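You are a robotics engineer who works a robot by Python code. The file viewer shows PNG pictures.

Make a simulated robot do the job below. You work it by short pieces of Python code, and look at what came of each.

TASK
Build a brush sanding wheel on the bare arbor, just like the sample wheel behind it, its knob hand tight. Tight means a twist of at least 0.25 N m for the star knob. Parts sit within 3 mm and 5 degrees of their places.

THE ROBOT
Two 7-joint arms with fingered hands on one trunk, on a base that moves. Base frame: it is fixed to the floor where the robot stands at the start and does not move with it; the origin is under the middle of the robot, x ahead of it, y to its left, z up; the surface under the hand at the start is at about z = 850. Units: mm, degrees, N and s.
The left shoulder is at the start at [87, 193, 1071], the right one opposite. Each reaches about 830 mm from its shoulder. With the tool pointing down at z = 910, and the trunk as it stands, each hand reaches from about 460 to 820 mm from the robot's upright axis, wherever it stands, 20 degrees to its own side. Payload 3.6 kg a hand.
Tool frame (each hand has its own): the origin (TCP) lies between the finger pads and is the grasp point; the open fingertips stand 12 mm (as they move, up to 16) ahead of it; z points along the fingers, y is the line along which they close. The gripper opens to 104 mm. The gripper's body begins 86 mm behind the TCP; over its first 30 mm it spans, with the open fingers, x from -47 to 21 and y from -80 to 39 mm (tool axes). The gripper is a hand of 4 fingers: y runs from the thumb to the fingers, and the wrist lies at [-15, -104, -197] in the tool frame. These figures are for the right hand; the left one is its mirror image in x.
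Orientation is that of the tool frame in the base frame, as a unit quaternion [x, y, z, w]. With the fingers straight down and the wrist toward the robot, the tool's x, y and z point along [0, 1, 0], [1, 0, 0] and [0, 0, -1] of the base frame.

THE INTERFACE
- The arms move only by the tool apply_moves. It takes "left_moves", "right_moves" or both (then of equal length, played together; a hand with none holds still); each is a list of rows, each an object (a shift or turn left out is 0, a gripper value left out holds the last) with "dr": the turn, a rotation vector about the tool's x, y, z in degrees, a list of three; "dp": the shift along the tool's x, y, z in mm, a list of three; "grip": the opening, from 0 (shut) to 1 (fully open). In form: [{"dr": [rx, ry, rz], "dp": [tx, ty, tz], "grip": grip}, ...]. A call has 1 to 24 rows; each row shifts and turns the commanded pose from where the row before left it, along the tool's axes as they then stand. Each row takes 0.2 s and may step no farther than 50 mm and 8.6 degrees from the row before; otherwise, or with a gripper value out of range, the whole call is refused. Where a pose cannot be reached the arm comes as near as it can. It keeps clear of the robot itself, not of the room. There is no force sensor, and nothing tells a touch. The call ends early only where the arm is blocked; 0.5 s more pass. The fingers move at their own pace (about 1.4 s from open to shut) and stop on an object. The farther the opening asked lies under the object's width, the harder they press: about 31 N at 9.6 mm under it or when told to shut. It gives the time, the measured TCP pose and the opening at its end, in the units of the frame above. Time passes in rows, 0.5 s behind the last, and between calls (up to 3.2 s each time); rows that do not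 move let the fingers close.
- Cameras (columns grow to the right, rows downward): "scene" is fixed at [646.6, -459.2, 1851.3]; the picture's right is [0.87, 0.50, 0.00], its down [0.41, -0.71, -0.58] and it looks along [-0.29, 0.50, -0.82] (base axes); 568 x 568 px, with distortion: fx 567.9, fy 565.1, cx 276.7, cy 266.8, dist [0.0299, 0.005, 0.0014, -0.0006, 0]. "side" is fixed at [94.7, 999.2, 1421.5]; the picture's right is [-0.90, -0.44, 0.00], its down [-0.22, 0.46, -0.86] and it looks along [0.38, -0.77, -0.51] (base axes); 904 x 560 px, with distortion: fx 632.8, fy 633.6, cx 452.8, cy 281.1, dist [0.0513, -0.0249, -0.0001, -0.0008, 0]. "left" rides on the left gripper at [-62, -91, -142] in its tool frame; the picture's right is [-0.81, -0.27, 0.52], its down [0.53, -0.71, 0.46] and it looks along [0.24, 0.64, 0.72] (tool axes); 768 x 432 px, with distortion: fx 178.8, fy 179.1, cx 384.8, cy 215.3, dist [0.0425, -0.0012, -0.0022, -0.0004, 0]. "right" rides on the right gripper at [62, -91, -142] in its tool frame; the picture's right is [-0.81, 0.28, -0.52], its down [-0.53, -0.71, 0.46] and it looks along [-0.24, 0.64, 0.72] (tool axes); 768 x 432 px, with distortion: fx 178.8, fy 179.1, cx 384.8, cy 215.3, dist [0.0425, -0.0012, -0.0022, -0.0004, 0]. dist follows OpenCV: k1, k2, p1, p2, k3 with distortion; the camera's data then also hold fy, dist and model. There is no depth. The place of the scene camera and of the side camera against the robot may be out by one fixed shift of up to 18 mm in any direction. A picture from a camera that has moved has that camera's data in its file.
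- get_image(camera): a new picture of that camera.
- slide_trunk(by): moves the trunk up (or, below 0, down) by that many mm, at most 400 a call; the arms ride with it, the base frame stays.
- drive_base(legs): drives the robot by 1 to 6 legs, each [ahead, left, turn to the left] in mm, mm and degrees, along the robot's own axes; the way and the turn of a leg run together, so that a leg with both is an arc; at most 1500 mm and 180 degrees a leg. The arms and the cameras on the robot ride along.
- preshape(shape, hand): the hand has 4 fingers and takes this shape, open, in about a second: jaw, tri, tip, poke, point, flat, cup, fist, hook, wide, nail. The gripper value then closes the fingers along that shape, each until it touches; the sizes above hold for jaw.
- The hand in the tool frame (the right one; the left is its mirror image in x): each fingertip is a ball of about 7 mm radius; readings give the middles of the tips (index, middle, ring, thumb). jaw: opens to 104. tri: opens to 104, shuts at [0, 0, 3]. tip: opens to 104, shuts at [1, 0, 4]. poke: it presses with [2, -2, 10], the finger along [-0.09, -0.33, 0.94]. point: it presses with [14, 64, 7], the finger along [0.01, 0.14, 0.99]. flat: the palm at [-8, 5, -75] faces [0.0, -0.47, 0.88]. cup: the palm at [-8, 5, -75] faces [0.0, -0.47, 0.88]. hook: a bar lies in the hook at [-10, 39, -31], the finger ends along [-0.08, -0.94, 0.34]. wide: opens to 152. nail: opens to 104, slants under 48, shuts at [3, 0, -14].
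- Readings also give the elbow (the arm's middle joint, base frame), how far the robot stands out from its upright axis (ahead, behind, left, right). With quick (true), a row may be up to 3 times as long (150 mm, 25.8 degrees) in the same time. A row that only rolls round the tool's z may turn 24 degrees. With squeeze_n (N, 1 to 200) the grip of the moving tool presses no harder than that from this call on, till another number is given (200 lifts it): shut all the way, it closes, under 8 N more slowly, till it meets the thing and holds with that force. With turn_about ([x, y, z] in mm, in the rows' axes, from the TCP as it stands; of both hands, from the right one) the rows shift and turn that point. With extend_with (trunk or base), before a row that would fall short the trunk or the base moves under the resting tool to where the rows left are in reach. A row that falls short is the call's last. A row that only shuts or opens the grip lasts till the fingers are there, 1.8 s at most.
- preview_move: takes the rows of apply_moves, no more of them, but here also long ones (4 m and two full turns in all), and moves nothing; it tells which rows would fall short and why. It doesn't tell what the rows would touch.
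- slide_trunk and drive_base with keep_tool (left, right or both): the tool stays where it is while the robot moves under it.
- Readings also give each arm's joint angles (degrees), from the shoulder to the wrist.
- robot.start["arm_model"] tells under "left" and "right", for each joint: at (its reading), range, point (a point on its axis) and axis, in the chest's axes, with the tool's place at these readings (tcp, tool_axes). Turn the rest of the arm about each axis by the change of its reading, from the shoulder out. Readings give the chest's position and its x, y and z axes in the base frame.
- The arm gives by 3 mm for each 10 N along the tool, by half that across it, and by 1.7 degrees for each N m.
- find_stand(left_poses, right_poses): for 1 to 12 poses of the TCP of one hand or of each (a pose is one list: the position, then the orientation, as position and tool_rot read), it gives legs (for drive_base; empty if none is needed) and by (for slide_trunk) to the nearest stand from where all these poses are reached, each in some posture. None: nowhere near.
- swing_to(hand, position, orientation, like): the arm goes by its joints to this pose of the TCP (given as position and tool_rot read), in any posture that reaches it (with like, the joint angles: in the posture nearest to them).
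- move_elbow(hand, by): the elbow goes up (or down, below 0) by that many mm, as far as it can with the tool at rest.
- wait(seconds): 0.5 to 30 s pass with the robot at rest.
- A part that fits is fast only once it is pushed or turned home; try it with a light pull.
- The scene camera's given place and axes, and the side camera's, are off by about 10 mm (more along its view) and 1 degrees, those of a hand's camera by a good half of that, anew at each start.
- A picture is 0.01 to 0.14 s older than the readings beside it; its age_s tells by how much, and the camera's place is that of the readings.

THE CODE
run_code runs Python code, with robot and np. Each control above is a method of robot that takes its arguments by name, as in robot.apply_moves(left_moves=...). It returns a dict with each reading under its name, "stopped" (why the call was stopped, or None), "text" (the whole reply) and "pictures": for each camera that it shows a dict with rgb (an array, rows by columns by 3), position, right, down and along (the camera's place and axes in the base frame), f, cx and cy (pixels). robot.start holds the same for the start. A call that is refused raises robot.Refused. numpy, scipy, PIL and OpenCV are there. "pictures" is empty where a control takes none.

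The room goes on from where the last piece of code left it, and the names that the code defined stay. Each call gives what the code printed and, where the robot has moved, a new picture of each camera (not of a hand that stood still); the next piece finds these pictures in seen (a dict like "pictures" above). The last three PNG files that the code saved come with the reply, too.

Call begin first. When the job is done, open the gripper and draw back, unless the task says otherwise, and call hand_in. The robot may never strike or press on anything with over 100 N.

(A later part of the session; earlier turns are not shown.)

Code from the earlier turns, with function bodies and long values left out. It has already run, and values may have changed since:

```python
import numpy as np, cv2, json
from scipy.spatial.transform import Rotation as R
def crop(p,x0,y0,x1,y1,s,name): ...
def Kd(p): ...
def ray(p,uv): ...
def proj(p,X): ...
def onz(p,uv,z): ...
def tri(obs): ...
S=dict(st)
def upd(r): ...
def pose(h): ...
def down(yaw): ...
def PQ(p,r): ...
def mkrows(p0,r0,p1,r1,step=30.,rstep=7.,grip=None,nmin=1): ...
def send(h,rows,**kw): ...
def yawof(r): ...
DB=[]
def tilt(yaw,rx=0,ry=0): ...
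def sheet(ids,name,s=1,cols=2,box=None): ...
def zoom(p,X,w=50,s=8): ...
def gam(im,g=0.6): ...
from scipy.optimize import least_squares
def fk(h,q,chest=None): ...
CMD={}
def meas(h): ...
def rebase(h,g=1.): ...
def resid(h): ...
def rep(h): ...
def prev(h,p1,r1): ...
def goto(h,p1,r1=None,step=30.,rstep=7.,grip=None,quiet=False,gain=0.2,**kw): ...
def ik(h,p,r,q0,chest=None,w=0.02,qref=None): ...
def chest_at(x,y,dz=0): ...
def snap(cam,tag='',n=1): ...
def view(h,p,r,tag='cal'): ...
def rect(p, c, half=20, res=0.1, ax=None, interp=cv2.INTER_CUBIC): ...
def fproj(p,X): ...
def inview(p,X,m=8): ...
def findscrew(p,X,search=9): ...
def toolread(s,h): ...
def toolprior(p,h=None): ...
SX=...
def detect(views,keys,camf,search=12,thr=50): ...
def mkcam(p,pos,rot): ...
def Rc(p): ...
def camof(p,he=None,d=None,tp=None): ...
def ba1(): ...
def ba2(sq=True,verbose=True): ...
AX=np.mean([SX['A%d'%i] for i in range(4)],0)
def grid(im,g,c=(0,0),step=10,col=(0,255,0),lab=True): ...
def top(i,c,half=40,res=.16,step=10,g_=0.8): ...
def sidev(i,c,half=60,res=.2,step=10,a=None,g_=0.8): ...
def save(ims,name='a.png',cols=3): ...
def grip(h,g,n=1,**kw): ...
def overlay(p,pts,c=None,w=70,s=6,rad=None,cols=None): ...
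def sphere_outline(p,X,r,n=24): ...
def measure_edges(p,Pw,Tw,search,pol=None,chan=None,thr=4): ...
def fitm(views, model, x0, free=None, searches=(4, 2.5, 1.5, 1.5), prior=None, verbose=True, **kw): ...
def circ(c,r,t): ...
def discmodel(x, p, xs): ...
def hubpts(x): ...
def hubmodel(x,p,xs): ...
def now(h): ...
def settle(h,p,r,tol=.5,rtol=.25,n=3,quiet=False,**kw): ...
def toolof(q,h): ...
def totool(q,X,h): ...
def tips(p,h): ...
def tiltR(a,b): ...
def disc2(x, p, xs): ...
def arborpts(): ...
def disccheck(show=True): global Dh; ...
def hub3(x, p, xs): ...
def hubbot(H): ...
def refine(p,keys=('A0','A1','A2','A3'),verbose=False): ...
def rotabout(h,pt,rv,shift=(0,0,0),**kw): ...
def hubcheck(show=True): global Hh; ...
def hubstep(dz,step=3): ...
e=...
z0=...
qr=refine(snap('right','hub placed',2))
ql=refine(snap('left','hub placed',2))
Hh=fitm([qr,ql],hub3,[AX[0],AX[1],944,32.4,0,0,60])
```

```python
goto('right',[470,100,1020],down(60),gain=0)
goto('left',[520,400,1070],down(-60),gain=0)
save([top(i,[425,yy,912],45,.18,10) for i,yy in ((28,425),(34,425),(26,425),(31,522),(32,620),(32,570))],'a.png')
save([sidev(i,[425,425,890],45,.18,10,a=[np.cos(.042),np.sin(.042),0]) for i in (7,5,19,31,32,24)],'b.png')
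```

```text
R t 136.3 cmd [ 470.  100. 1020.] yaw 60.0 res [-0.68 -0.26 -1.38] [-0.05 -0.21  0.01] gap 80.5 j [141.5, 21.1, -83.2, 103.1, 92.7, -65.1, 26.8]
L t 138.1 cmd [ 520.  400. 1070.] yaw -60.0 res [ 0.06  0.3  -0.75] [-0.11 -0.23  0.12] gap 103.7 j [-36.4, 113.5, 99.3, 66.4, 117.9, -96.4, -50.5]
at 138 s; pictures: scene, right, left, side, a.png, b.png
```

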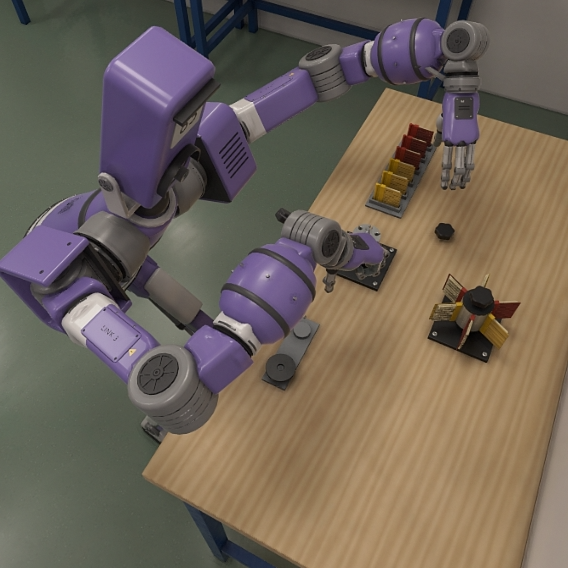

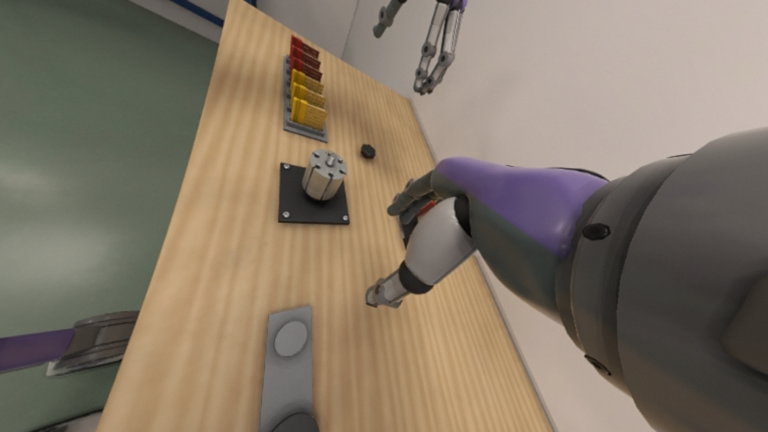

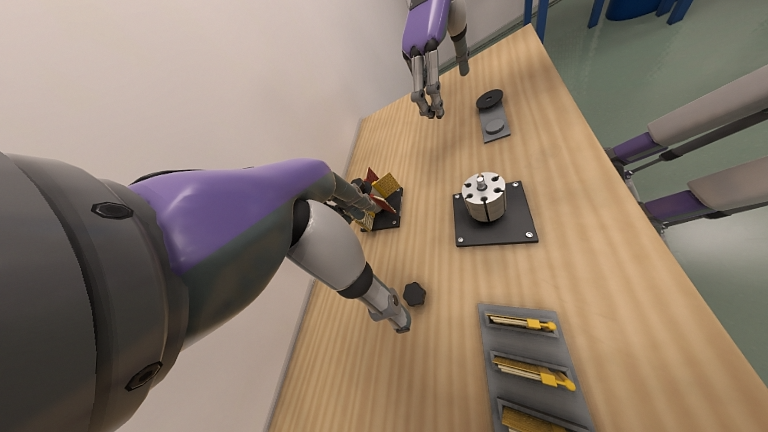

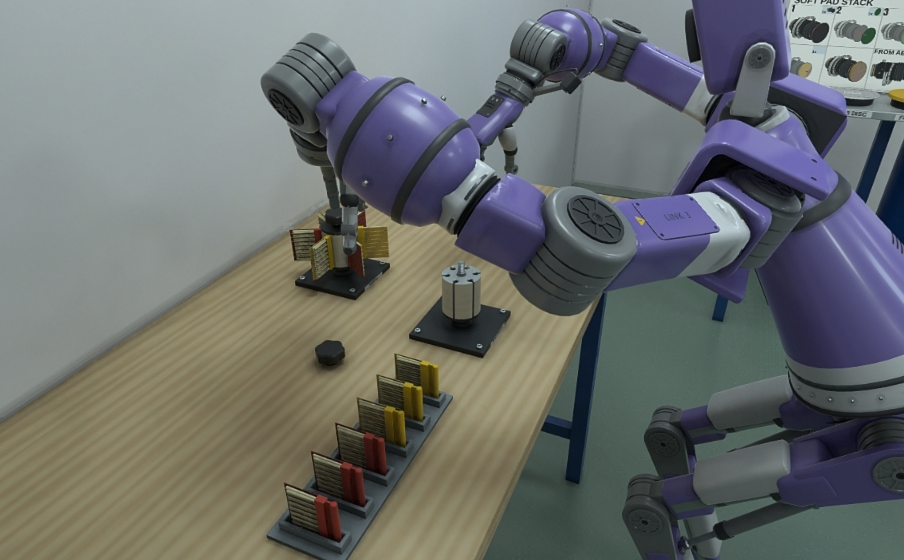

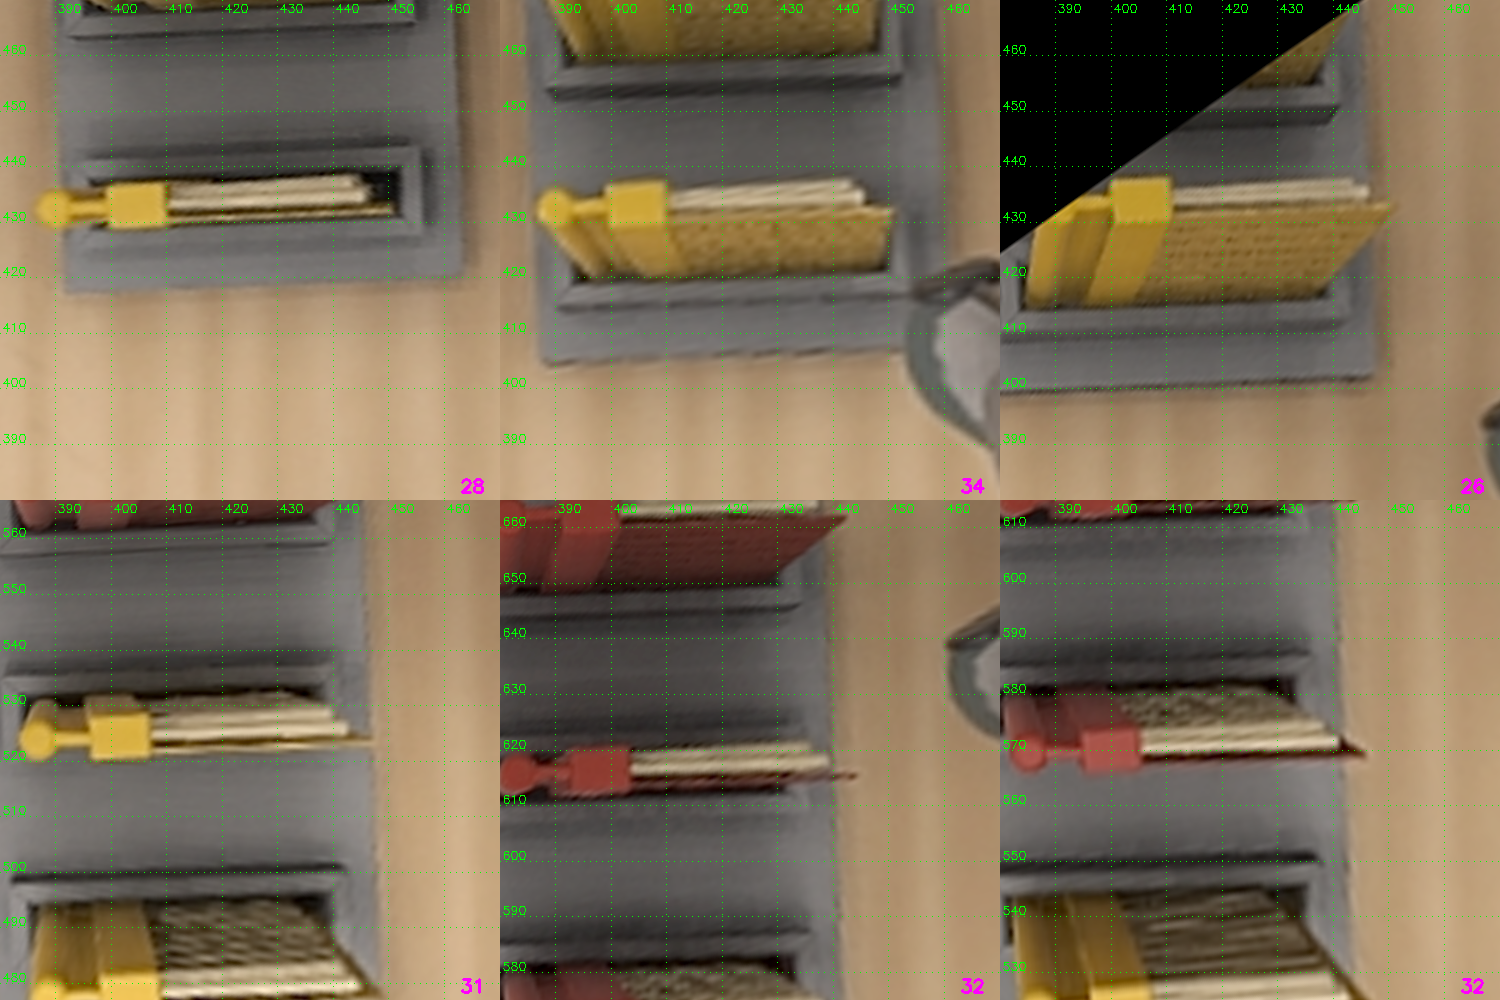

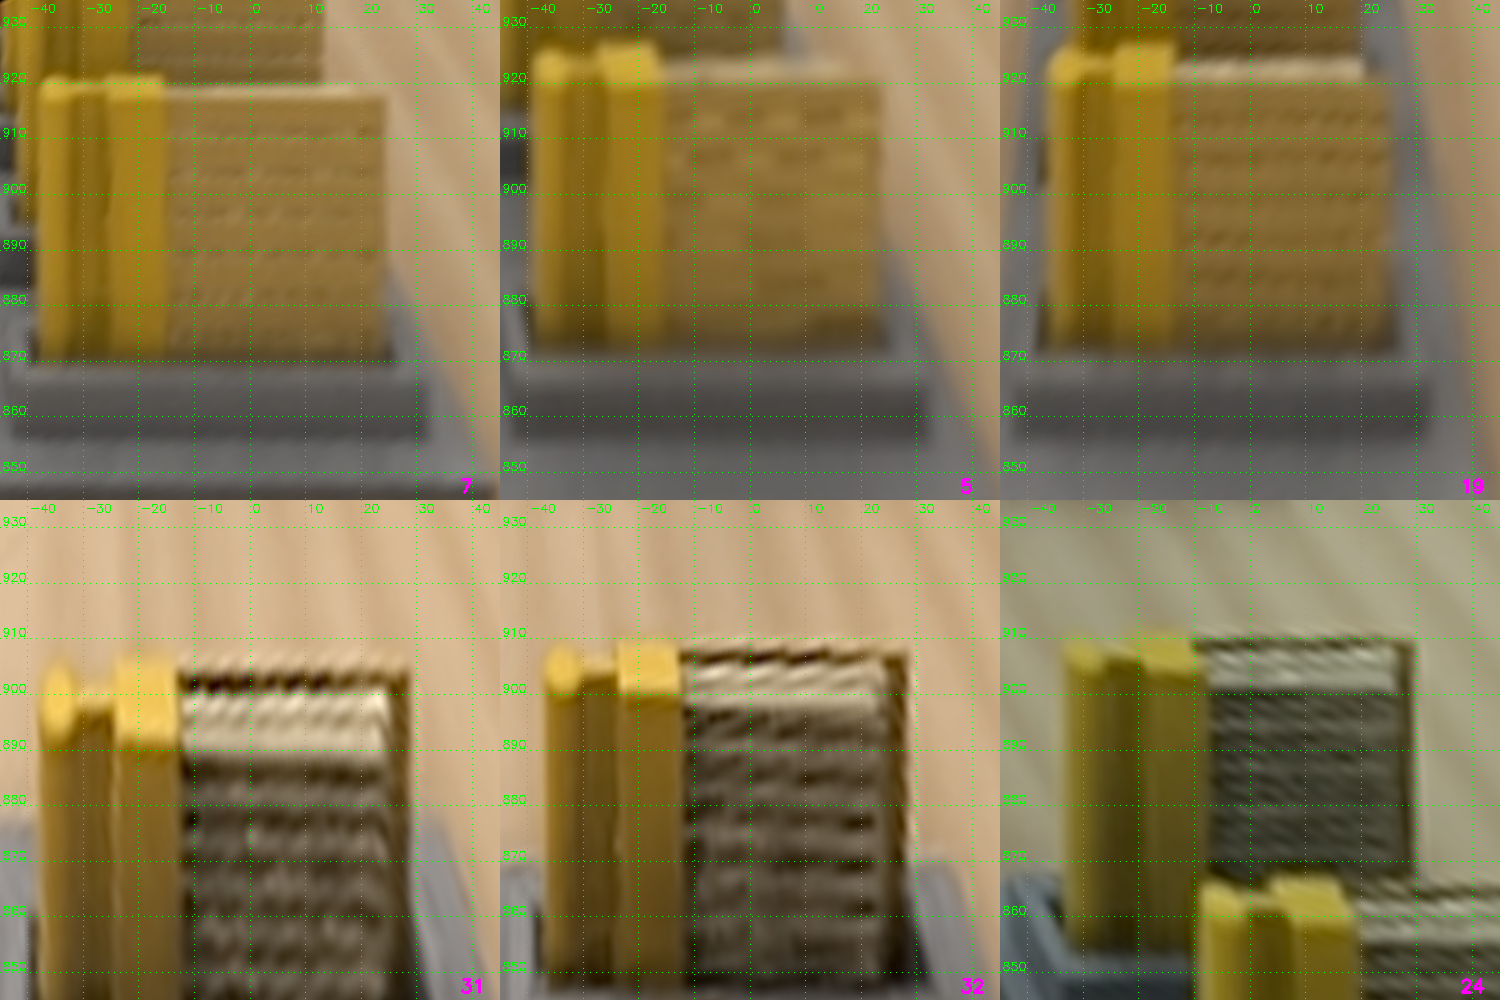

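```python
Lp=[('rack1',[427,434,905],down(-87.6)),('rack6',[417,663,905],down(-87.6)),('rack6up',[417,663,1010],down(-87.6)),('ins up',[486,291,1010],down(-57.2)),('ins',[486,291,937],down(-57.2)),('rot',[435,317,937],down(2.8)),('knob',[572,418,870],down(-45)),('k0',[438,259,970],down(10)),('k1',[438,259,970],down(-130))]
Rp=[('obs',[564,186,975],tilt(30,-45,0)),('disc2',[411,-60,871],down(55)),('arb',[438,259,950],down(55))]
for bx,by in ((0,200),(0,260),(-50,230),(40,230)):
    print('base',bx,by); ch=chest_at(bx,by)
    for n,p,r in Lp:
        q,e=ik('left',np.array(p,float),r,np.array([15,110,25,100,125,-65,-30.]),ch); print('  L',n,np.round(q),round(e,1),np.round(fk('left',q,ch)[2][3]))
    for n,p,r in Rp:
        q,e=ik('right',np.array(p,float),r,np.array([135,35,-88,110,60,-60,50.]),ch); print('  R',n,np.round(q),round(e,1),np.round(fk('right',q,ch)[2][3]))
print(S['left_elbow'],S['right_elbow'])
```

```text
base 0 200
  L rack1 [ -6. 112.  35. 112. 137. -58. -67.] 0.0 [ 189.  676. 1159.]
  L rack6 [  0. 101.  27.  76. 137. -90. -98.] 0.0 [ 148.  696. 1120.]
  L rack6up [   7.  106.   33.   70.  140. -102.  -91.] 0.0 [ 155.  687. 1155.]
  L ins up [  1. 139.  43. 113. 134. -38. -13.] 0.0 [ 239.  584. 1269.]
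  L ins [ -5. 140.  37. 118. 126. -26. -10.] 0.0 [ 262.  580. 1253.]
  L rot [ -7. 138.  52. 140.  72. -66. 101.] 0.0 [ 262.  584. 1249.]
  L knob [-19. 130.  35.  98. 128. -29. -25.] 0.0 [ 271.  620. 1184.]
  L k0 [-21. 147.  76. 132.  80. -86. 108.] 0.1 [ 317.  539. 1226.]
  L k1 [-24. 146.  63.  96. 153. -74. -85.] 0.0 [ 326.  544. 1206.]
  R obs [106.  49. -77. 130.   7. -51.  74.] 0.0 [ 303. -209. 1011.]
  R disc2 [128.  90. -95. 127. 103. -54. -22.] 0.0 [ 116. -304. 1073.]
  R arb [134.  30. -87. 120.  79. -63.  41.] 0.0 [ 365. -123. 1127.]
base 0 260
  L rack1 [-11. 119.  40. 117. 137. -49. -59.] 0.0 [ 221.  716. 1177.]
  L rack6 [  5.  99.  26.  90. 135. -83. -87.] 0.0 [ 139.  759. 1115.]
  L rack6up [ 11. 105.  32.  84. 140. -95. -80.] 0.0 [ 144.  751. 1151.]
  L ins up [ -3. 147.  48. 112. 131. -35.  -3.] 0.0 [ 266.  604. 1281.]
  L ins [-11. 147.  46. 116. 114. -26.   8.] 0.0 [ 293.  605. 1252.]
  L rot [-20. 147.  67. 136.  73. -76. 107.] 0.1 [ 314.  600. 1229.]
  L knob [-18. 140.  34. 101. 125. -22. -13.] 0.0 [ 297.  642. 1207.]
  L k0 [-36. 147.  90. 131.  74. -90. 107.] 32.5 [ 346.  598. 1170.]
  L k1 [-44. 147.  90.  98. 135. -76. -67.] 15.3 [ 357.  598. 1132.]
  R obs [105.  61. -75. 131.  10. -41.  73.] 0.0 [ 255. -191. 1022.]
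  R disc2 [131.  95. -98. 119. 110. -59. -37.] 0.0 [  89. -246. 1070.]
  R arb [134.  42. -86. 125.  83. -62.  34.] 0.0 [ 334. -118. 1120.]
base -50 230
  L rack1 [-17. 122.  44. 103. 142. -55. -68.] 0.0 [ 192.  676. 1172.]
  L rack6 [-15. 111.  36.  71. 145. -85. -99.] 0.0 [ 147.  708. 1140.]
  L rack6up [ -6. 115.  39.  64. 146. -98. -92.] 0.0 [ 149.  697. 1174.]
  L ins up [ -7. 147.  47. 100. 138. -39. -17.] 0.0 [ 231.  576. 1265.]
  L ins [-14. 147.  43. 105. 131. -29. -14.] 0.0 [ 251.  576. 1242.]
  L rot [-11. 147.  52. 128.  74. -62.  99.] 0.0 [ 241.  574. 1256.]
  L knob [-27. 139.  42.  86. 134. -31. -28.] 0.0 [ 264.  612. 1175.]
  L k0 [-39. 147.  90. 123.  70. -92.  98.] 15.1 [ 300.  568. 1157.]
  L k1 [-45. 147.  90.  87. 134. -82. -75.] 18.4 [ 308.  568. 1127.]
  R obs [105.  50. -73. 119.  12. -40.  68.] 0.0 [ 247. -185. 1008.]
  R disc2 [124.  84. -91. 113. 108. -56. -31.] 0.0 [  98. -270. 1073.]
  R arb [132.  34. -85. 112.  83. -62.  28.] 0.0 [ 309. -111. 1114.]
base 40 230
  L rack1 [ -0. 109.  32. 124. 132. -54. -58.] 0.0 [ 212.  712. 1156.]
  L rack6 [ 15.  85.  30.  92. 123. -98. -82.] 0.0 [ 145.  735. 1052.]
  L rack6up [  23.   95.   31.   86.  132. -105.  -77.] 0.0 [ 158.  732. 1108.]
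  L ins up [  6. 142.  42. 121. 132. -32.  -4.] 0.0 [ 265.  600. 1291.]
  L ins [  2. 147.  33. 126. 123. -17.   1.] 0.0 [ 291.  579. 1289.]
  L rot [ -4. 146.  55. 144.  77. -67. 111.] 5.1 [ 308.  575. 1277.]
  L knob [-11. 132.  28. 110. 119. -21. -11.] 0.0 [ 301.  644. 1210.]
  L k0 [-32. 147.  90. 138.  79. -95. 113.] 16.5 [ 379.  568. 1188.]
  L k1 [-23. 147.  64. 105. 152. -67. -79.] 0.0 [ 364.  571. 1214.]
  R obs [106.  58. -78. 139.   5. -51.  77.] 0.0 [ 308. -212. 1021.]
  R disc2 [133. 100. -99. 130. 106. -58. -29.] 0.0 [ 100. -275. 1065.]
  R arb [136.  36. -87. 131.  79. -64.  46.] 0.0 [ 388. -124. 1132.]
[226.6, 465.8, 1134.4] [373.2, -275.9, 1165.5]
at 138 s; pictures: none, as the robot has not moved
```

```python
goto('right',[480,-80,1070],down(55),gain=0)
r=upd(robot.move_elbow(hand='left',by=90)); print(S['left_joint angles'],S['left_elbow'])
goto('left',[500,330,1080],down(-60),gain=0)
r=upd(robot.drive_base(legs=[[0,180,0]])); print(r['text'])
rebase('left');rebase('right');rep('left');rep('right')
for h in('left','right'):
    p=snap(h,'after drive',2); q=camof(p)
    print(h,[np.round(onz(q,findscrew(q,SX[k],8)[0],SX[k][2])-SX[k],1)[:2] for k in('A0','A1','A2','A3') if inview(q,SX[k])])
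```

```text
R t 140.0 cmd [ 480.  -80. 1070.] yaw 55.0 res [ 1.42  0.15 -1.63] [ 0.23 -0.18  0.4 ] gap 80.5 j [141.9, 48.0, -75.6, 108.7, 104.6, -74.8, 10.5]
[4.5, 123.8, 29.0, 65.6, 152.2, -81.4, -66.2] [199.8, 443.0, 1216.0]
L t 142.8 cmd [ 500.  330. 1080.] yaw -60.0 res [-0.57 -0.78 -1.42] [ 0.34 -0.17  0.09] gap 103.7 j [10.1, 120.0, 35.1, 83.6, 144.2, -75.1, -50.3]
t: 144.9
left_position: [499.5, 511.4, 1079.3]
left_tool_rot: [0.966, 0.259, 0.001, 0.001]
left_finger_gap: 103.7
left_shape: jaw
left_fingertips: [[-6.2, 58.2, 2.6], [11.6, 58.8, 3.8], [27.6, 60.1, -0.6], [1.0, -58.6, 1.8]]
left_joint angles: [10.0, 119.9, 35.1, 83.4, 144.4, -75.2, -50.5]
left_elbow: [180.8, 636.2, 1214.6]
right_position: [481.6, 103.0, 1068.4]
right_tool_rot: [0.301, 0.954, 0.0, -0.001]
right_finger_gap: 80.5
right_shape: tri
right_fingertips: [[8.9, 45.9, 4.3], [-9.2, 45.4, 4.0], [-25.7, -6.5, -56.1], [-0.7, -48.5, 2.7]]
right_joint angles: [144.1, 48.0, -77.6, 108.4, 105.5, -74.3, 10.9]
right_elbow: [303.4, -223.4, 1152.2]
trunk travel left (down, up): [-299.0, 237.0]
robot x, y, heading: [-4.3, 182.0, 0.0]
stands out: [566.0, 284.0, 541.0, 474.0]
chest position: [70.4, 183.0, 1080.1]
chest axes: [[0.826, -0.0004, -0.5637], [-0.0001, 1.0, -0.0008], [0.5637, 0.0007, 0.826]]
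L t 144.9 cmd [ 499.77  512.05 1078.63] yaw -60.0 res [0. 0. 0.] [0. 0. 0.] gap 103.7 j [10.0, 119.9, 35.1, 83.4, 144.4, -75.2, -50.5]
R t 144.9 cmd [ 481.54  103.2  1067.98] yaw 54.9 res [0. 0. 0.] [0. 0. 0.] gap 80.5 j [144.1, 48.0, -77.6, 108.4, 105.5, -74.3, 10.9]
left [array([ 0.4, -0.3]), array([ 0.3, -0.8]), array([ 0.4, -0.2]), array([ 0.4, -0.2])]
right [array([ 0.3, -0. ]), array([-0.1,  0.1]), array([1.1, 7.1]), array([0.3, 0.1])]
at 145 s; pictures: scene, right, left, side
```

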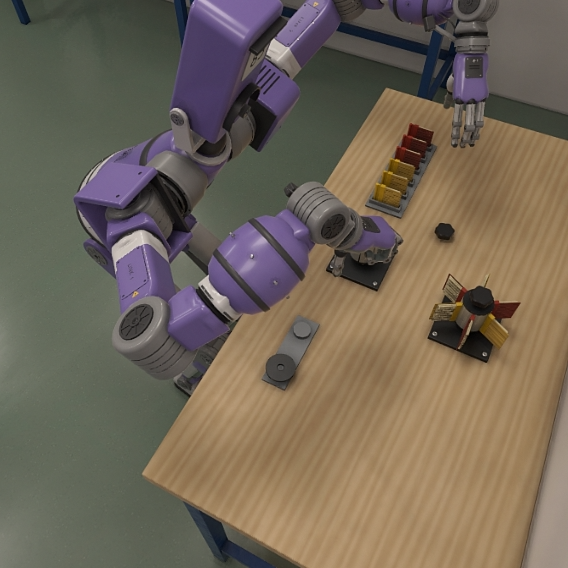

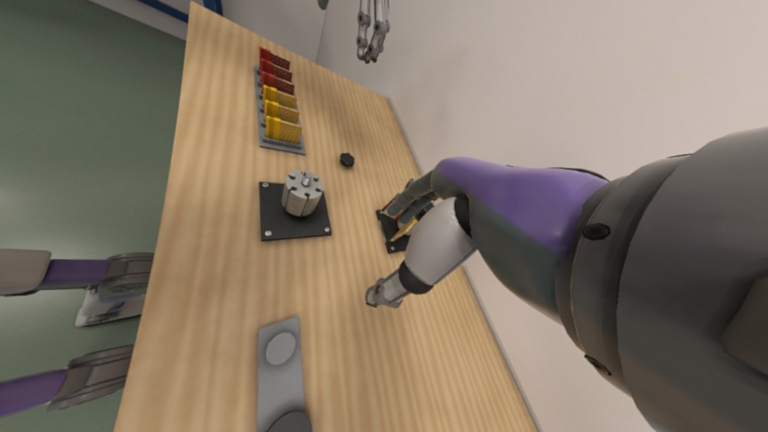

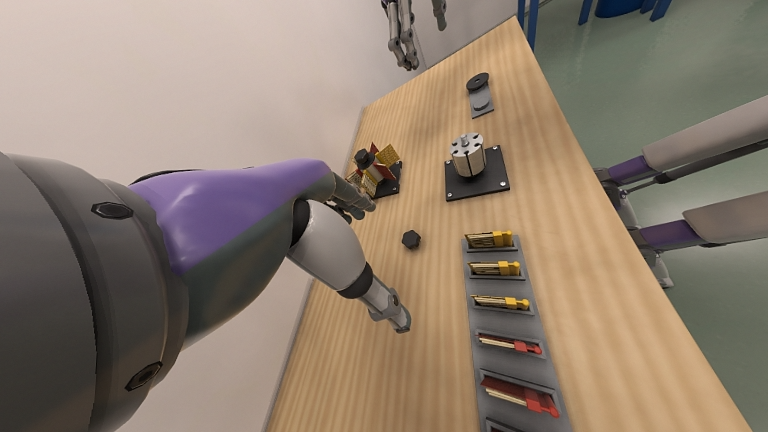

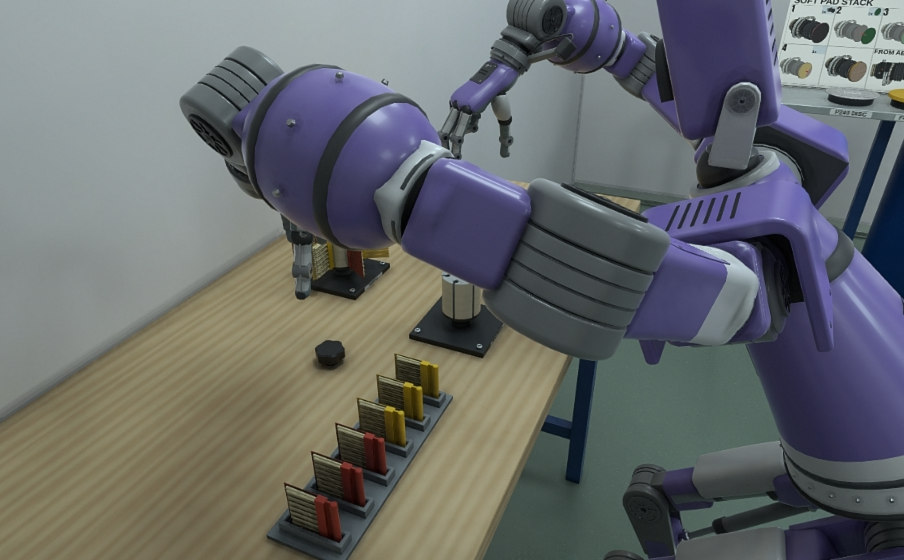

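```python
upd(robot.preshape(shape='tri',hand='left'))
grip('left',.28)
n0=len(DB)
for p,r in [([480,400,950],down(-87.6)),([470,440,945],down(-60)),([425,434,945],down(-87.6))]:
    view('left',p,r,'strip1')
save([top(i,[415,433,912.5],40,.16,5) for i in range(n0,len(DB))],'a.png')
q=camof(DB[-1]); save([overlay(q,np.vstack([sphere_outline(q,X,6.5) for X in tips(q,'left')[[0,1,3]]]),c=[415,433,912],w=80,s=6)],'b.png')
```

```text
gap 29.1 tips [[-9.3, 22.6, 3.2], [8.1, 21.4, 4.4], [24.9, -6.9, -54.8], [-0.3, -22.9, 3.5]]
L t 149.3 cmd [480. 400. 950.] yaw -87.6 res [ 1.78 -1.59  2.07] [-0.12 -0.    0.3 ] gap 28.7 j [-9.4, 123.3, 41.5, 99.4, 147.2, -62.2, -69.0]
  id 77 cam in cmd tool [ -60.52  -89.21 -143.5 ] [ -33.45  -48.47 -142.66]
L t 151.1 cmd [470. 440. 945.] yaw -60.0 res [ 1.17  0.76 -0.05] [-0.08  0.08 -0.  ] gap 28.7 j [8.1, 113.4, 25.6, 110.8, 132.4, -50.0, -40.8]
  id 78 cam in cmd tool [ -61.01  -89.73 -142.  ] [ -33.31  -48.29 -142.53]
L t 152.5 cmd [425. 434. 945.] yaw -87.6 res [ 0.33  2.56 -0.14] [-0.17 -0.06  0.02] gap 28.7 j [2.7, 110.6, 32.9, 109.6, 140.4, -66.0, -67.0]
  id 79 cam in cmd tool [ -61.54  -93.56 -141.6 ] [ -33.51  -48.45 -142.4 ]
at 152 s; pictures: scene, left, side, a.png, b.png
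```

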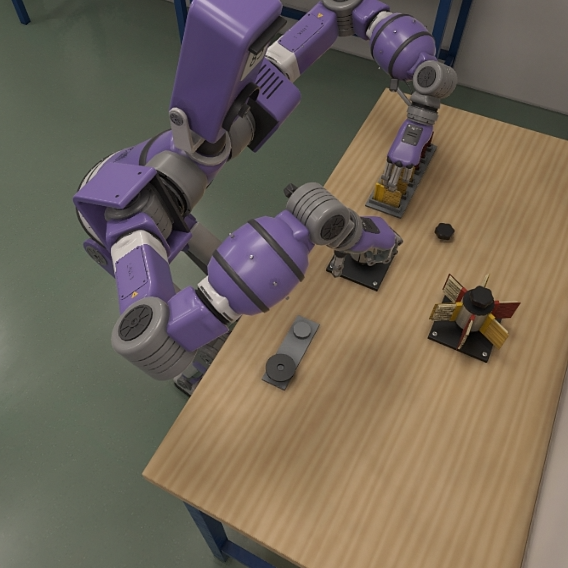

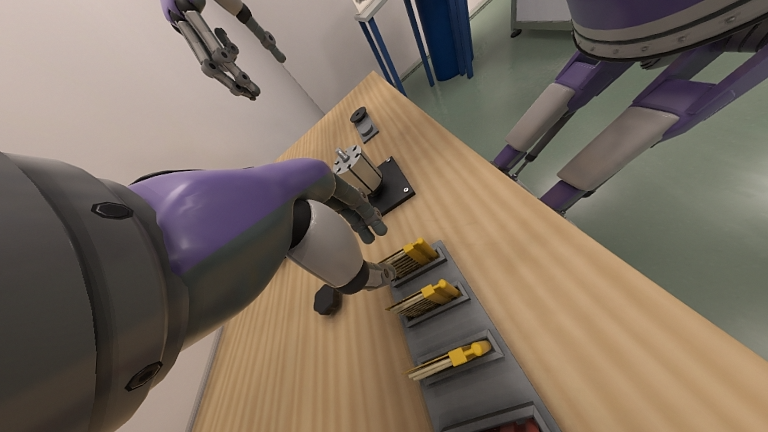

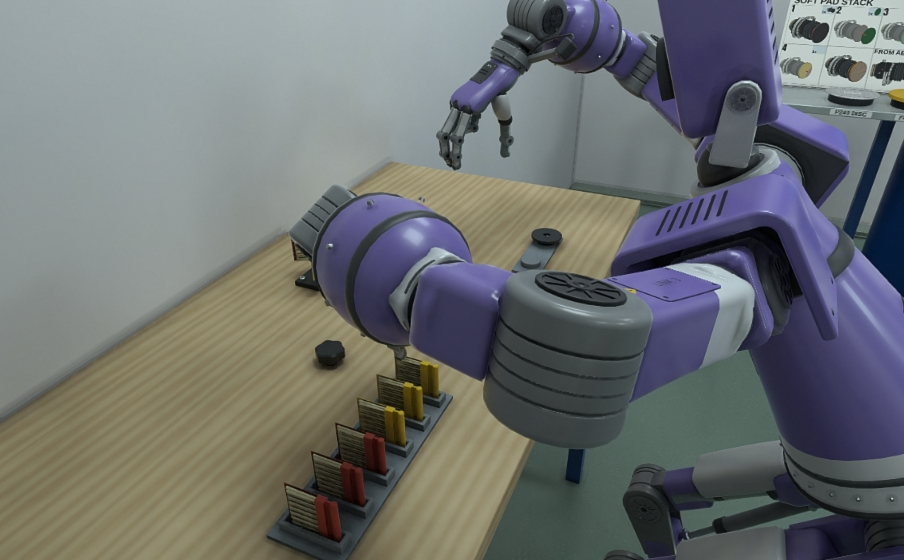

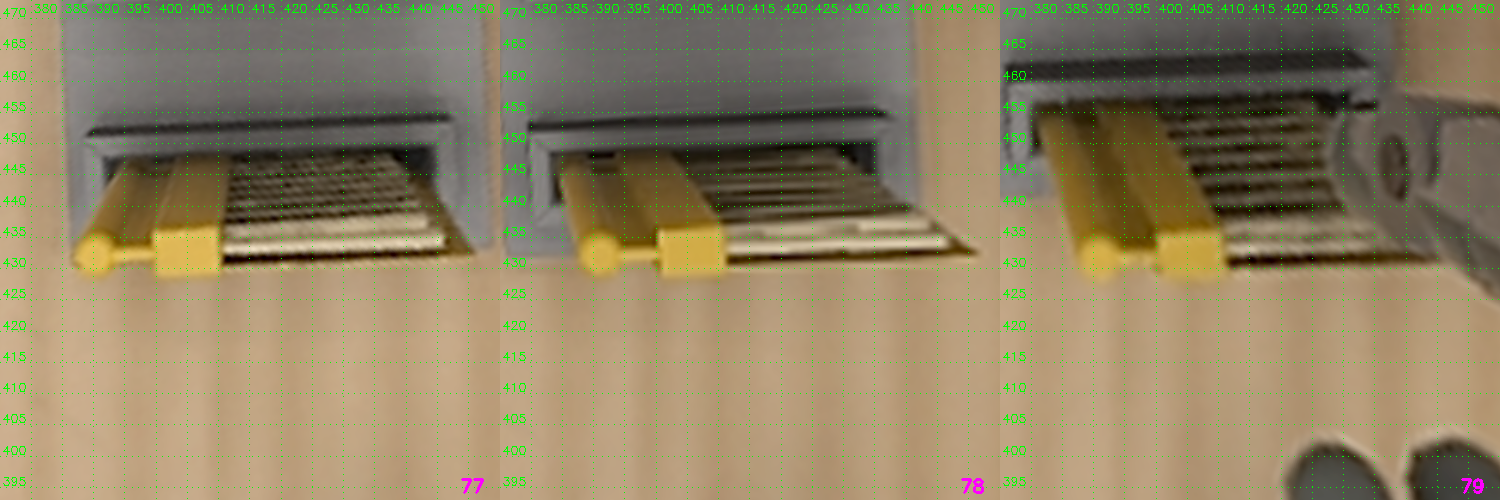

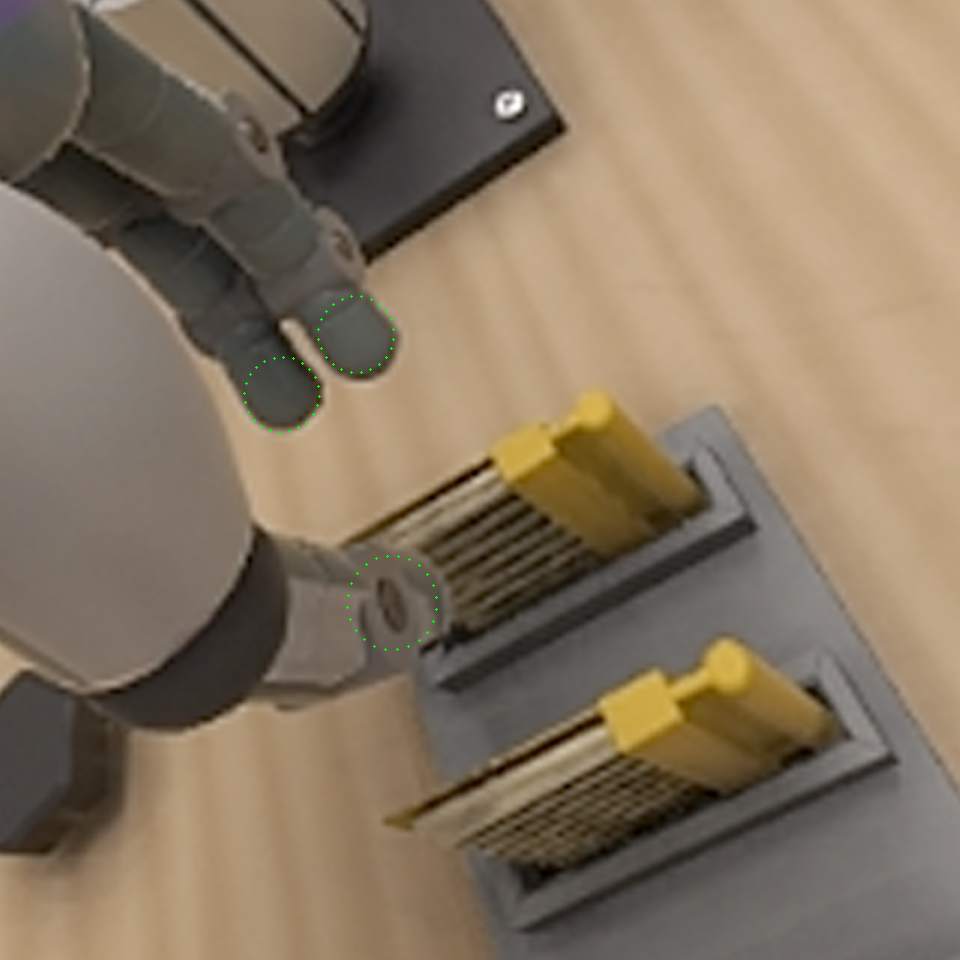

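```python
SH=dict(rb=3.25,s1=9.6,s2=19.8,w=4.,H=59.,L=60.,ts=-2.3)
def stripR(x): return R.from_euler('z',x[3],degrees=True)*R.from_rotvec([x[4],x[5],0],degrees=True)
def line(a,b,n):
    a=np.array(a,float);b=np.array(b,float);u=np.linspace(0,1,n)[:,None]; return a+u*(b-a),np.tile((b-a)/np.linalg.norm(b-a),(n,1))
def strip_local(sh,cam):
    rb,s1,s2,w,H,L,ts=sh; E=[]
    aa=np.radians(np.arange(40,321,20))
    for z in(0,-H):
        E.append(circ([0,0,z],rb,aa))
        for a,b,n in(([s1+1,w,z],[s2-1,w,z],6),([s1+1,-w,z],[s2-1,-w,z],6),([s2,-w+1,z],[s2,w-1,z],4),([s1,2,z],[s1,w-.6,z],2),([s1,-2,z],[s1,-w+.6,z],2)): E.append(line(a,b,n))
    az=np.arctan2(cam[1],cam[0])
    for s in(-1,1):
        c=rb*np.array([np.cos(az+s*np.pi/2),np.sin(az+s*np.pi/2)]); E.append(line([*c,-3],[*c,-H+3],18))
    for a in(s1,s2):
        for b in(-w,w): E.append(line([a,b,-3],[a,b,-H+3],12))
    E.append(line([L,ts,-2],[L,ts,-H+2],12))
    E.append(line([s2+3,ts-.4,0],[L-2,ts-.4,0],14))
    return np.vstack([e[0] for e in E]),np.vstack([e[1] for e in E])
def strip_inside(Q,sh,m=.35):
    rb,s1,s2,w,H,L,ts=sh; x,y,z=Q[...,0],Q[...,1],Q[...,2]; zi=(z<-m)&(z>-H+m)
    return zi&((np.hypot(x,y)<rb-m)|((x>0)&(x<s1+1)&(abs(y)<1.))|((x>s1+m)&(x<s2-m)&(abs(y)<w-m))|((x>s2-1)&(x<L-5)&(y>ts)&(y<3.5))|((x>s2)&(x<L-1)&(abs(y-ts)<.3)))
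OCC=[]   # world occluder functions
_vis={}
def stripmodel(x,p,xs):
    sh=x[6:13] if len(x)>6 else list(SH.values()); shs=xs[6:13] if len(xs)>6 else list(SH.values())
    key=(p['id'],xs.tobytes(),id(OCC),len(OCC))
    if key not in _vis:
        Rs=stripR(xs); cam=Rs.inv().apply(p['position']-xs[:3]); Pl,Tl=strip_local(shs,cam)
        d=cam-Pl; d/=np.linalg.norm(d,axis=1,keepdims=True); u=np.r_[np.arange(.3,15,.3),np.arange(15,130,1.)]
        Q=Pl[:,None]+u[None,:,None]*d[:,None]; hid=strip_inside(Q,shs).any(1)
        Qw=Rs.apply(Q.reshape(-1,3)).reshape(Q.shape)+xs[:3]
        for o in OCC: hid|=o(Qw,p).any(1)
        hid|=np.abs((d*Tl).sum(1))>.96
        _vis[key]=(cam,~hid)
    cam,ok=_vis[key]; Pl,Tl=strip_local(sh,cam); Rx=stripR(x)
    return Rx.apply(Pl[ok])+x[:3],Rx.apply(Tl[ok])
def segd(Q,a,b):
    ab=b-a; t=np.clip(((Q-a)@ab)/(ab@ab),0,1); return np.linalg.norm(Q-a-t[...,None]*ab,axis=-1)
def occ_hand(h):
    def f(Q,p):
        t,r=toolof(p,h); T=np.array(p['S'][h+'_fingertips']); Ql=(Q-t)@r.as_matrix(); o=np.zeros(Q.shape[:-1],bool); sg=1 if h=='left' else -1
        for k in(0,1):
            kn=np.array([T[k,0],max(T[k,1]+25,38),-35]); o|=segd(Ql,T[k],kn)<9.5; o|=segd(Ql,kn,np.array([T[k,0],25,-80]))<12
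        m=np.array([0,T[3,1]-9,-28]); o|=segd(Ql,T[3],m)<12; o|=segd(Ql,m+[0,0,-25],np.array([0,-25,-85]))<19;o|=segd(Ql,m,m+[0,0,-25])<14
        return o
    return f
def occ_low(z): return lambda Q,p: Q[...,2]<z
OCC=[occ_hand('left'),occ_low(872)]
V=[camof(DB[i]) for i in(77,78,79,28,34,31,7,19,75)]
x=fitm(V,stripmodel,[390.2,431.8,912.5,2.6,0,0]+list(SH.values()),free=[0,1,2,3,4,5,6,7,8,9,11,12],searches=(2.5,1.5,1.2,1))
save([overlay(q,stripmodel(x,q,x)[0],w=40,s=6) for q in V[:6]])
```

```text
fit [390.85 432.48 914.46   2.48   1.02   0.17   3.19   8.94  19.65   3.73  59.    59.89  -2.04] | px [(77, 76, 0.15), (78, 84, 0.21), (79, 85, 0.15), (28, 49, 0.18), (34, 43, 0.51), (31, 91, 0.36), (7, 86, 0.29), (19, 88, 0.15), (75, 88, 0.36)]
at 152 s; pictures: a.png
```

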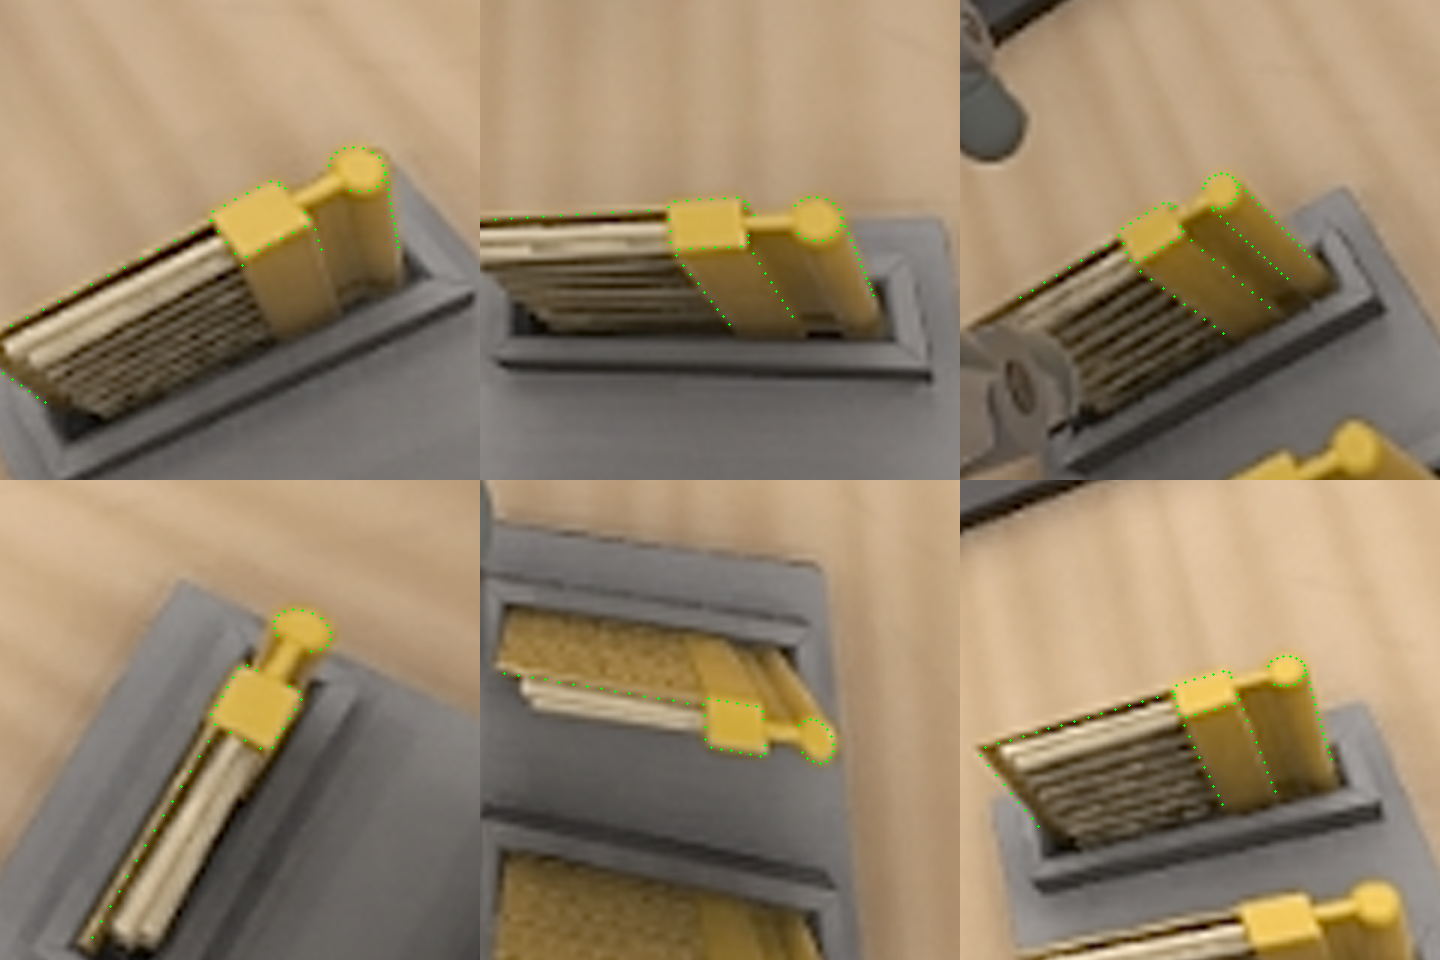

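```python
SH.update(rb=3.2,s1=9.1,s2=19.6,w=3.8,H=59.5,L=60,ts=-2.1)
ST={1:x[:6].copy()}
SG=33.
def strip_grasp_pose(x,dz=-8.):
    Rz=R.from_euler('z',x[3],degrees=True); return x[:3]+Rz.apply([SG,0.3,dz]),down(x[3]-90)
gp,gr=strip_grasp_pose(ST[1]); print(gp)
grip('left',.19)
goto('left',gp+[0,0,26]-resid('left')[0]*.7,gr,gain=0)
settle('left',gp+[0,0,26],gr,tol=1.2,rtol=.4,n=2)
goto('left',CMD['left'][0]+[0,0,-26],step=5,gain=0)
settle('left',gp,gr,tol=1.3,rtol=.5,n=1)
q=camof(snap('left','pregrasp',1))
grip('left',0,squeeze_n=10)
q2=camof(snap('left','grasp',1)); rep('left')
x=fitm([q2],stripmodel,ST[1],free=[0,1,3,4,5],searches=(2.5,1.5,1.2))
save([overlay(a,stripmodel(x,a,x)[0],w=50,s=7) for a in(q,q2)])
```

```text
[423.81 434.2  906.46]
gap 17.9 tips [[-8.1, 15.9, 3.3], [9.4, 16.2, 3.9], [24.9, -6.9, -54.8], [-0.2, -16.7, 3.4]]
L t 154.3 cmd [423.6  432.34 932.57] yaw -87.5 res [-0.58  1.07  0.11] [ 0.12  0.11 -0.03] gap 18.6 j [1.6, 110.5, 32.3, 110.9, 139.3, -64.2, -66.9]
L t 155.8 cmd [423.6  432.34 906.57] yaw -87.5 res [ 1.55 -0.37  0.67] [ 0.16  0.08 -0.04] gap 18.6 j [-1.7, 110.6, 31.5, 111.5, 138.1, -60.7, -68.6]
  settle [-1.34  2.23 -0.77] [-0.16 -0.08  0.04] -> [ 1.03 -0.37 -0.01] [-0.14 -0.08 -0.01]
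gap 1.8 tips [[-8.9, 7.2, 4.9], [9.6, 6.3, 3.8], [25.0, -7.0, -56.3], [-0.4, -12.2, 3.3]]
L t 157.6 cmd [422.26 434.57 905.79] yaw -87.5 res [ 0.57 -0.    0.78] [ 0.3   0.16 -0.03] gap 1.8 j [-1.3, 109.9, 31.2, 111.6, 137.7, -61.1, -68.6]
fit [390.01 435.11 914.46   3.12  -1.5   -0.82] | px [(81, 80, 0.18)]
at 158 s; pictures: scene, left, side, a.png
```

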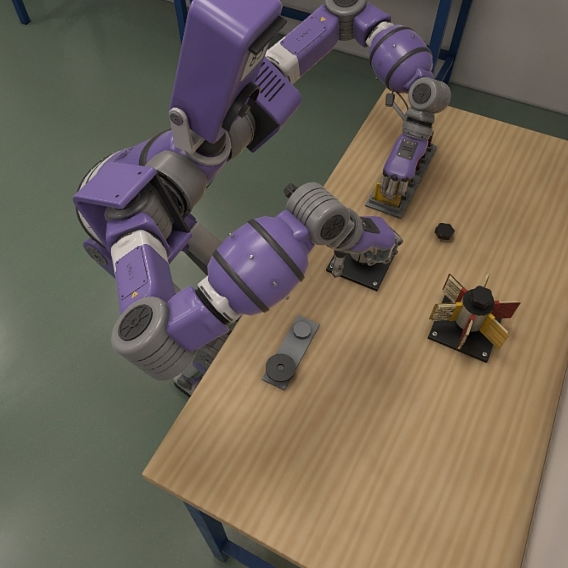

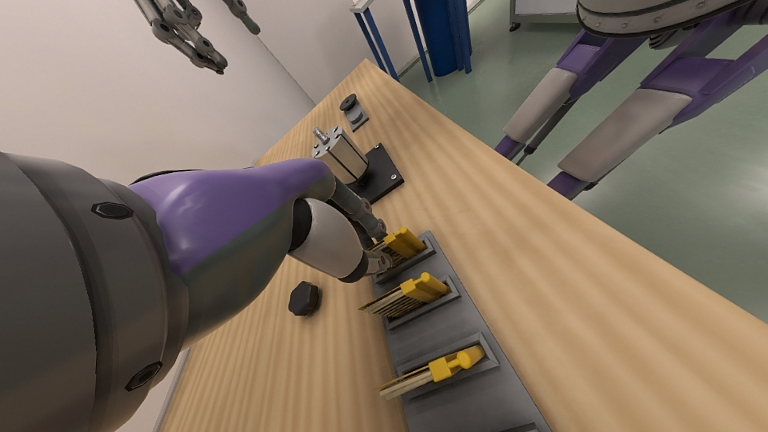

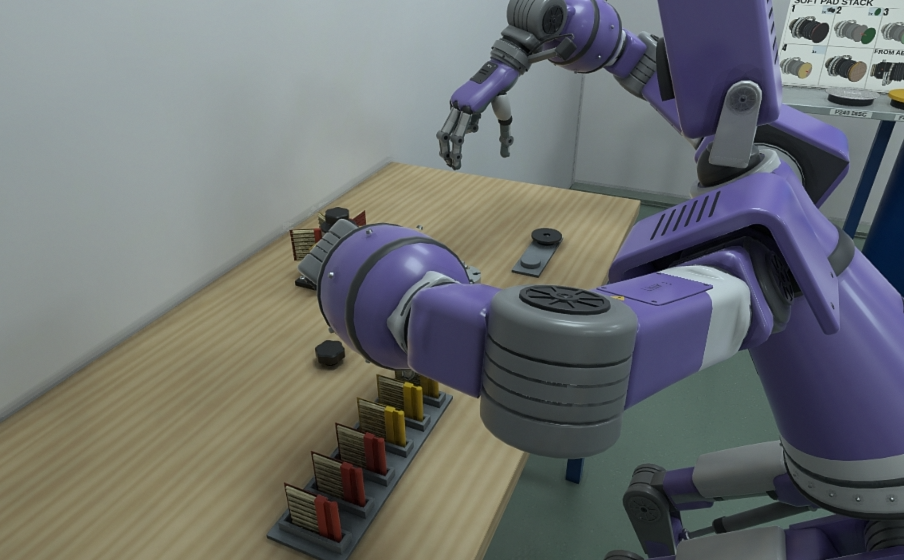

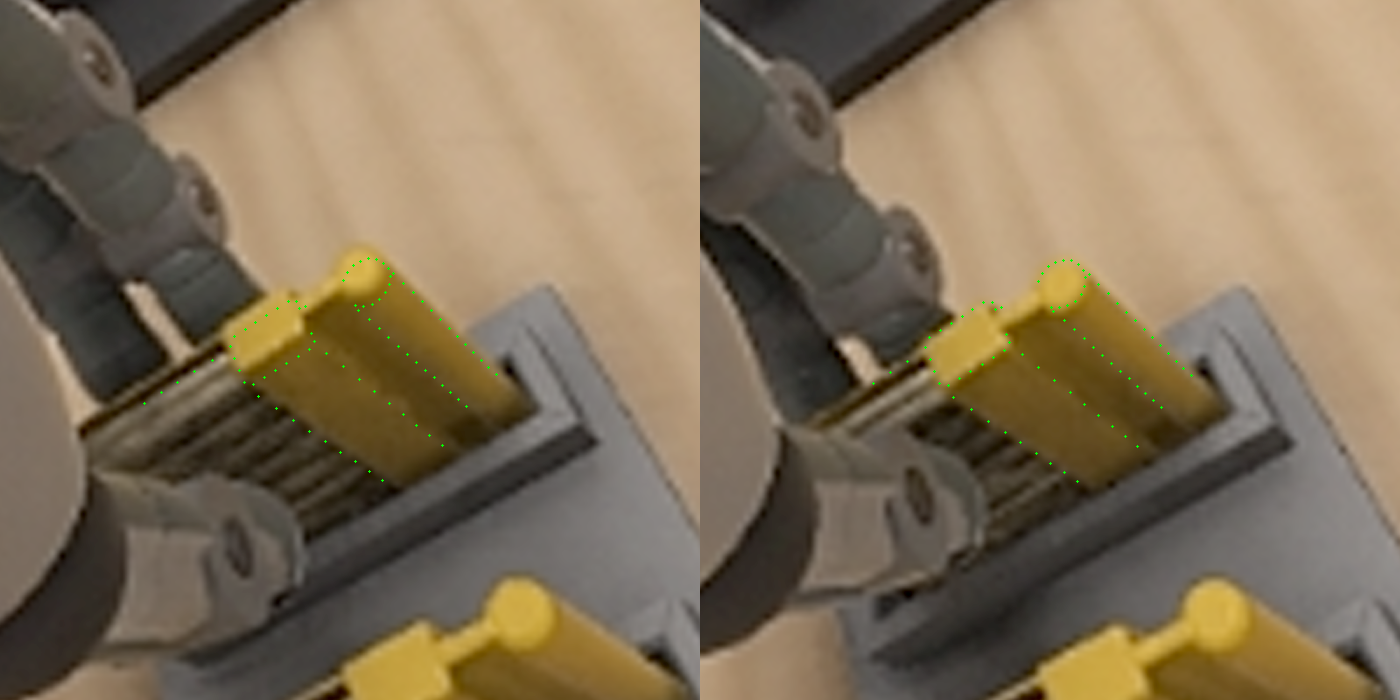

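```python
goto('left',CMD['left'][0]+[0,-1.5,4],step=2,gain=0)
goto('left',CMD['left'][0]+[0,0,24],step=5,gain=0)
goto('left',CMD['left'][0]+[0,0,85],step=20,gain=0)
print(S['left_fingertips'])
grip('right',.1,squeeze_n=10)
OBSR=(np.array([560,175,978.]),tilt(30,-45,0))
print(prev('right',OBSR[0]+[0,0,50],OBSR[1]))
view('right',OBSR[0]+[0,-20,60],OBSR[1])
print(S['right_elbow'])
q=camof(snap('left','lifted',2))
OCC=[occ_hand('left')]
def inhand0(q,rel=None):
    t,r=toolof(q,'left')
    if rel is None: rel=(np.array([-SG,-1.5,-8.]),R.from_matrix(np.diag([1.,-1,-1])))
    return todof(t+r.apply(rel[0]),r*rel[1])
def todof(pos,rot):
    s=rot.apply([1,0,0]); yaw=np.degrees(np.arctan2(s[1],s[0]))
    def f(v): return (stripR([0,0,0,*v]).inv()*rot).as_rotvec()
    v=least_squares(f,[yaw,0,0]).x
    return np.r_[pos,v]
def relof(q,x):
    t,r=toolof(q,'left'); return r.inv().apply(x[:3]-t),r.inv()*stripR(x)
x0=inhand0(q); x=fitm([q],stripmodel,x0,free=[0,1,3,4,5],searches=(4,2.5,1.5,1.2))
save([overlay(q,stripmodel(x,q,x)[0],w=50,s=8)])
```

```text
L t 158.7 cmd [422.26 433.07 909.79] yaw -87.5 res [0.77 0.07 1.55] [ 0.21  0.18 -0.03] gap 0.9 j [-1.0, 110.1, 31.5, 111.6, 138.0, -61.4, -68.2]
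L t 160.1 cmd [422.26 433.07 933.79] yaw -87.5 res [ 1.26  0.65 -1.52] [ 0.21  0.19 -0.  ] gap 0.9 j [1.5, 110.4, 32.6, 110.9, 139.2, -64.3, -66.6]
L t 161.5 cmd [ 422.26  433.07 1018.79] yaw -87.5 res [1.08 1.37 0.72] [ 0.24  0.08 -0.04] gap 0.9 j [8.5, 113.9, 37.6, 105.1, 145.4, -74.8, -62.5]
[[-9.0, 5.6, 4.1], [8.3, 8.4, 3.5], [25.2, -3.9, -65.2], [0.5, -11.2, 3.7]]
gap 9.3 tips [[8.0, 9.9, 3.7], [-8.8, 9.1, 2.9], [-24.9, -7.3, -56.8], [-0.5, -9.9, 2.0]]
every row is in reach
right fingertips at the last pose, as now bent (base frame): [[564.0, 186.0, 1033.0], [572.0, 171.0, 1033.0], [534.0, 131.0, 1063.0], [555.0, 172.0, 1020.0]]
R t 165.6 cmd [ 560.  155. 1038.] yaw 30.0 res [-0.41 -1.63  0.06] [-0.01  0.03  0.13] gap 9.6 j [118.5, 52.1, -76.8, 131.2, 21.0, -51.5, 71.8]
  id 82 cam in cmd tool [  61.93  -90.2  -142.39] [-33.07  48.25 142.51]
[298.4, -240.4, 1057.9]
fit [ 389.43  437.16 1027.61   -1.81   -0.21   -1.82] | px [(83, 113, 0.12)]
at 166 s; pictures: scene, right, left, side, a.png
```

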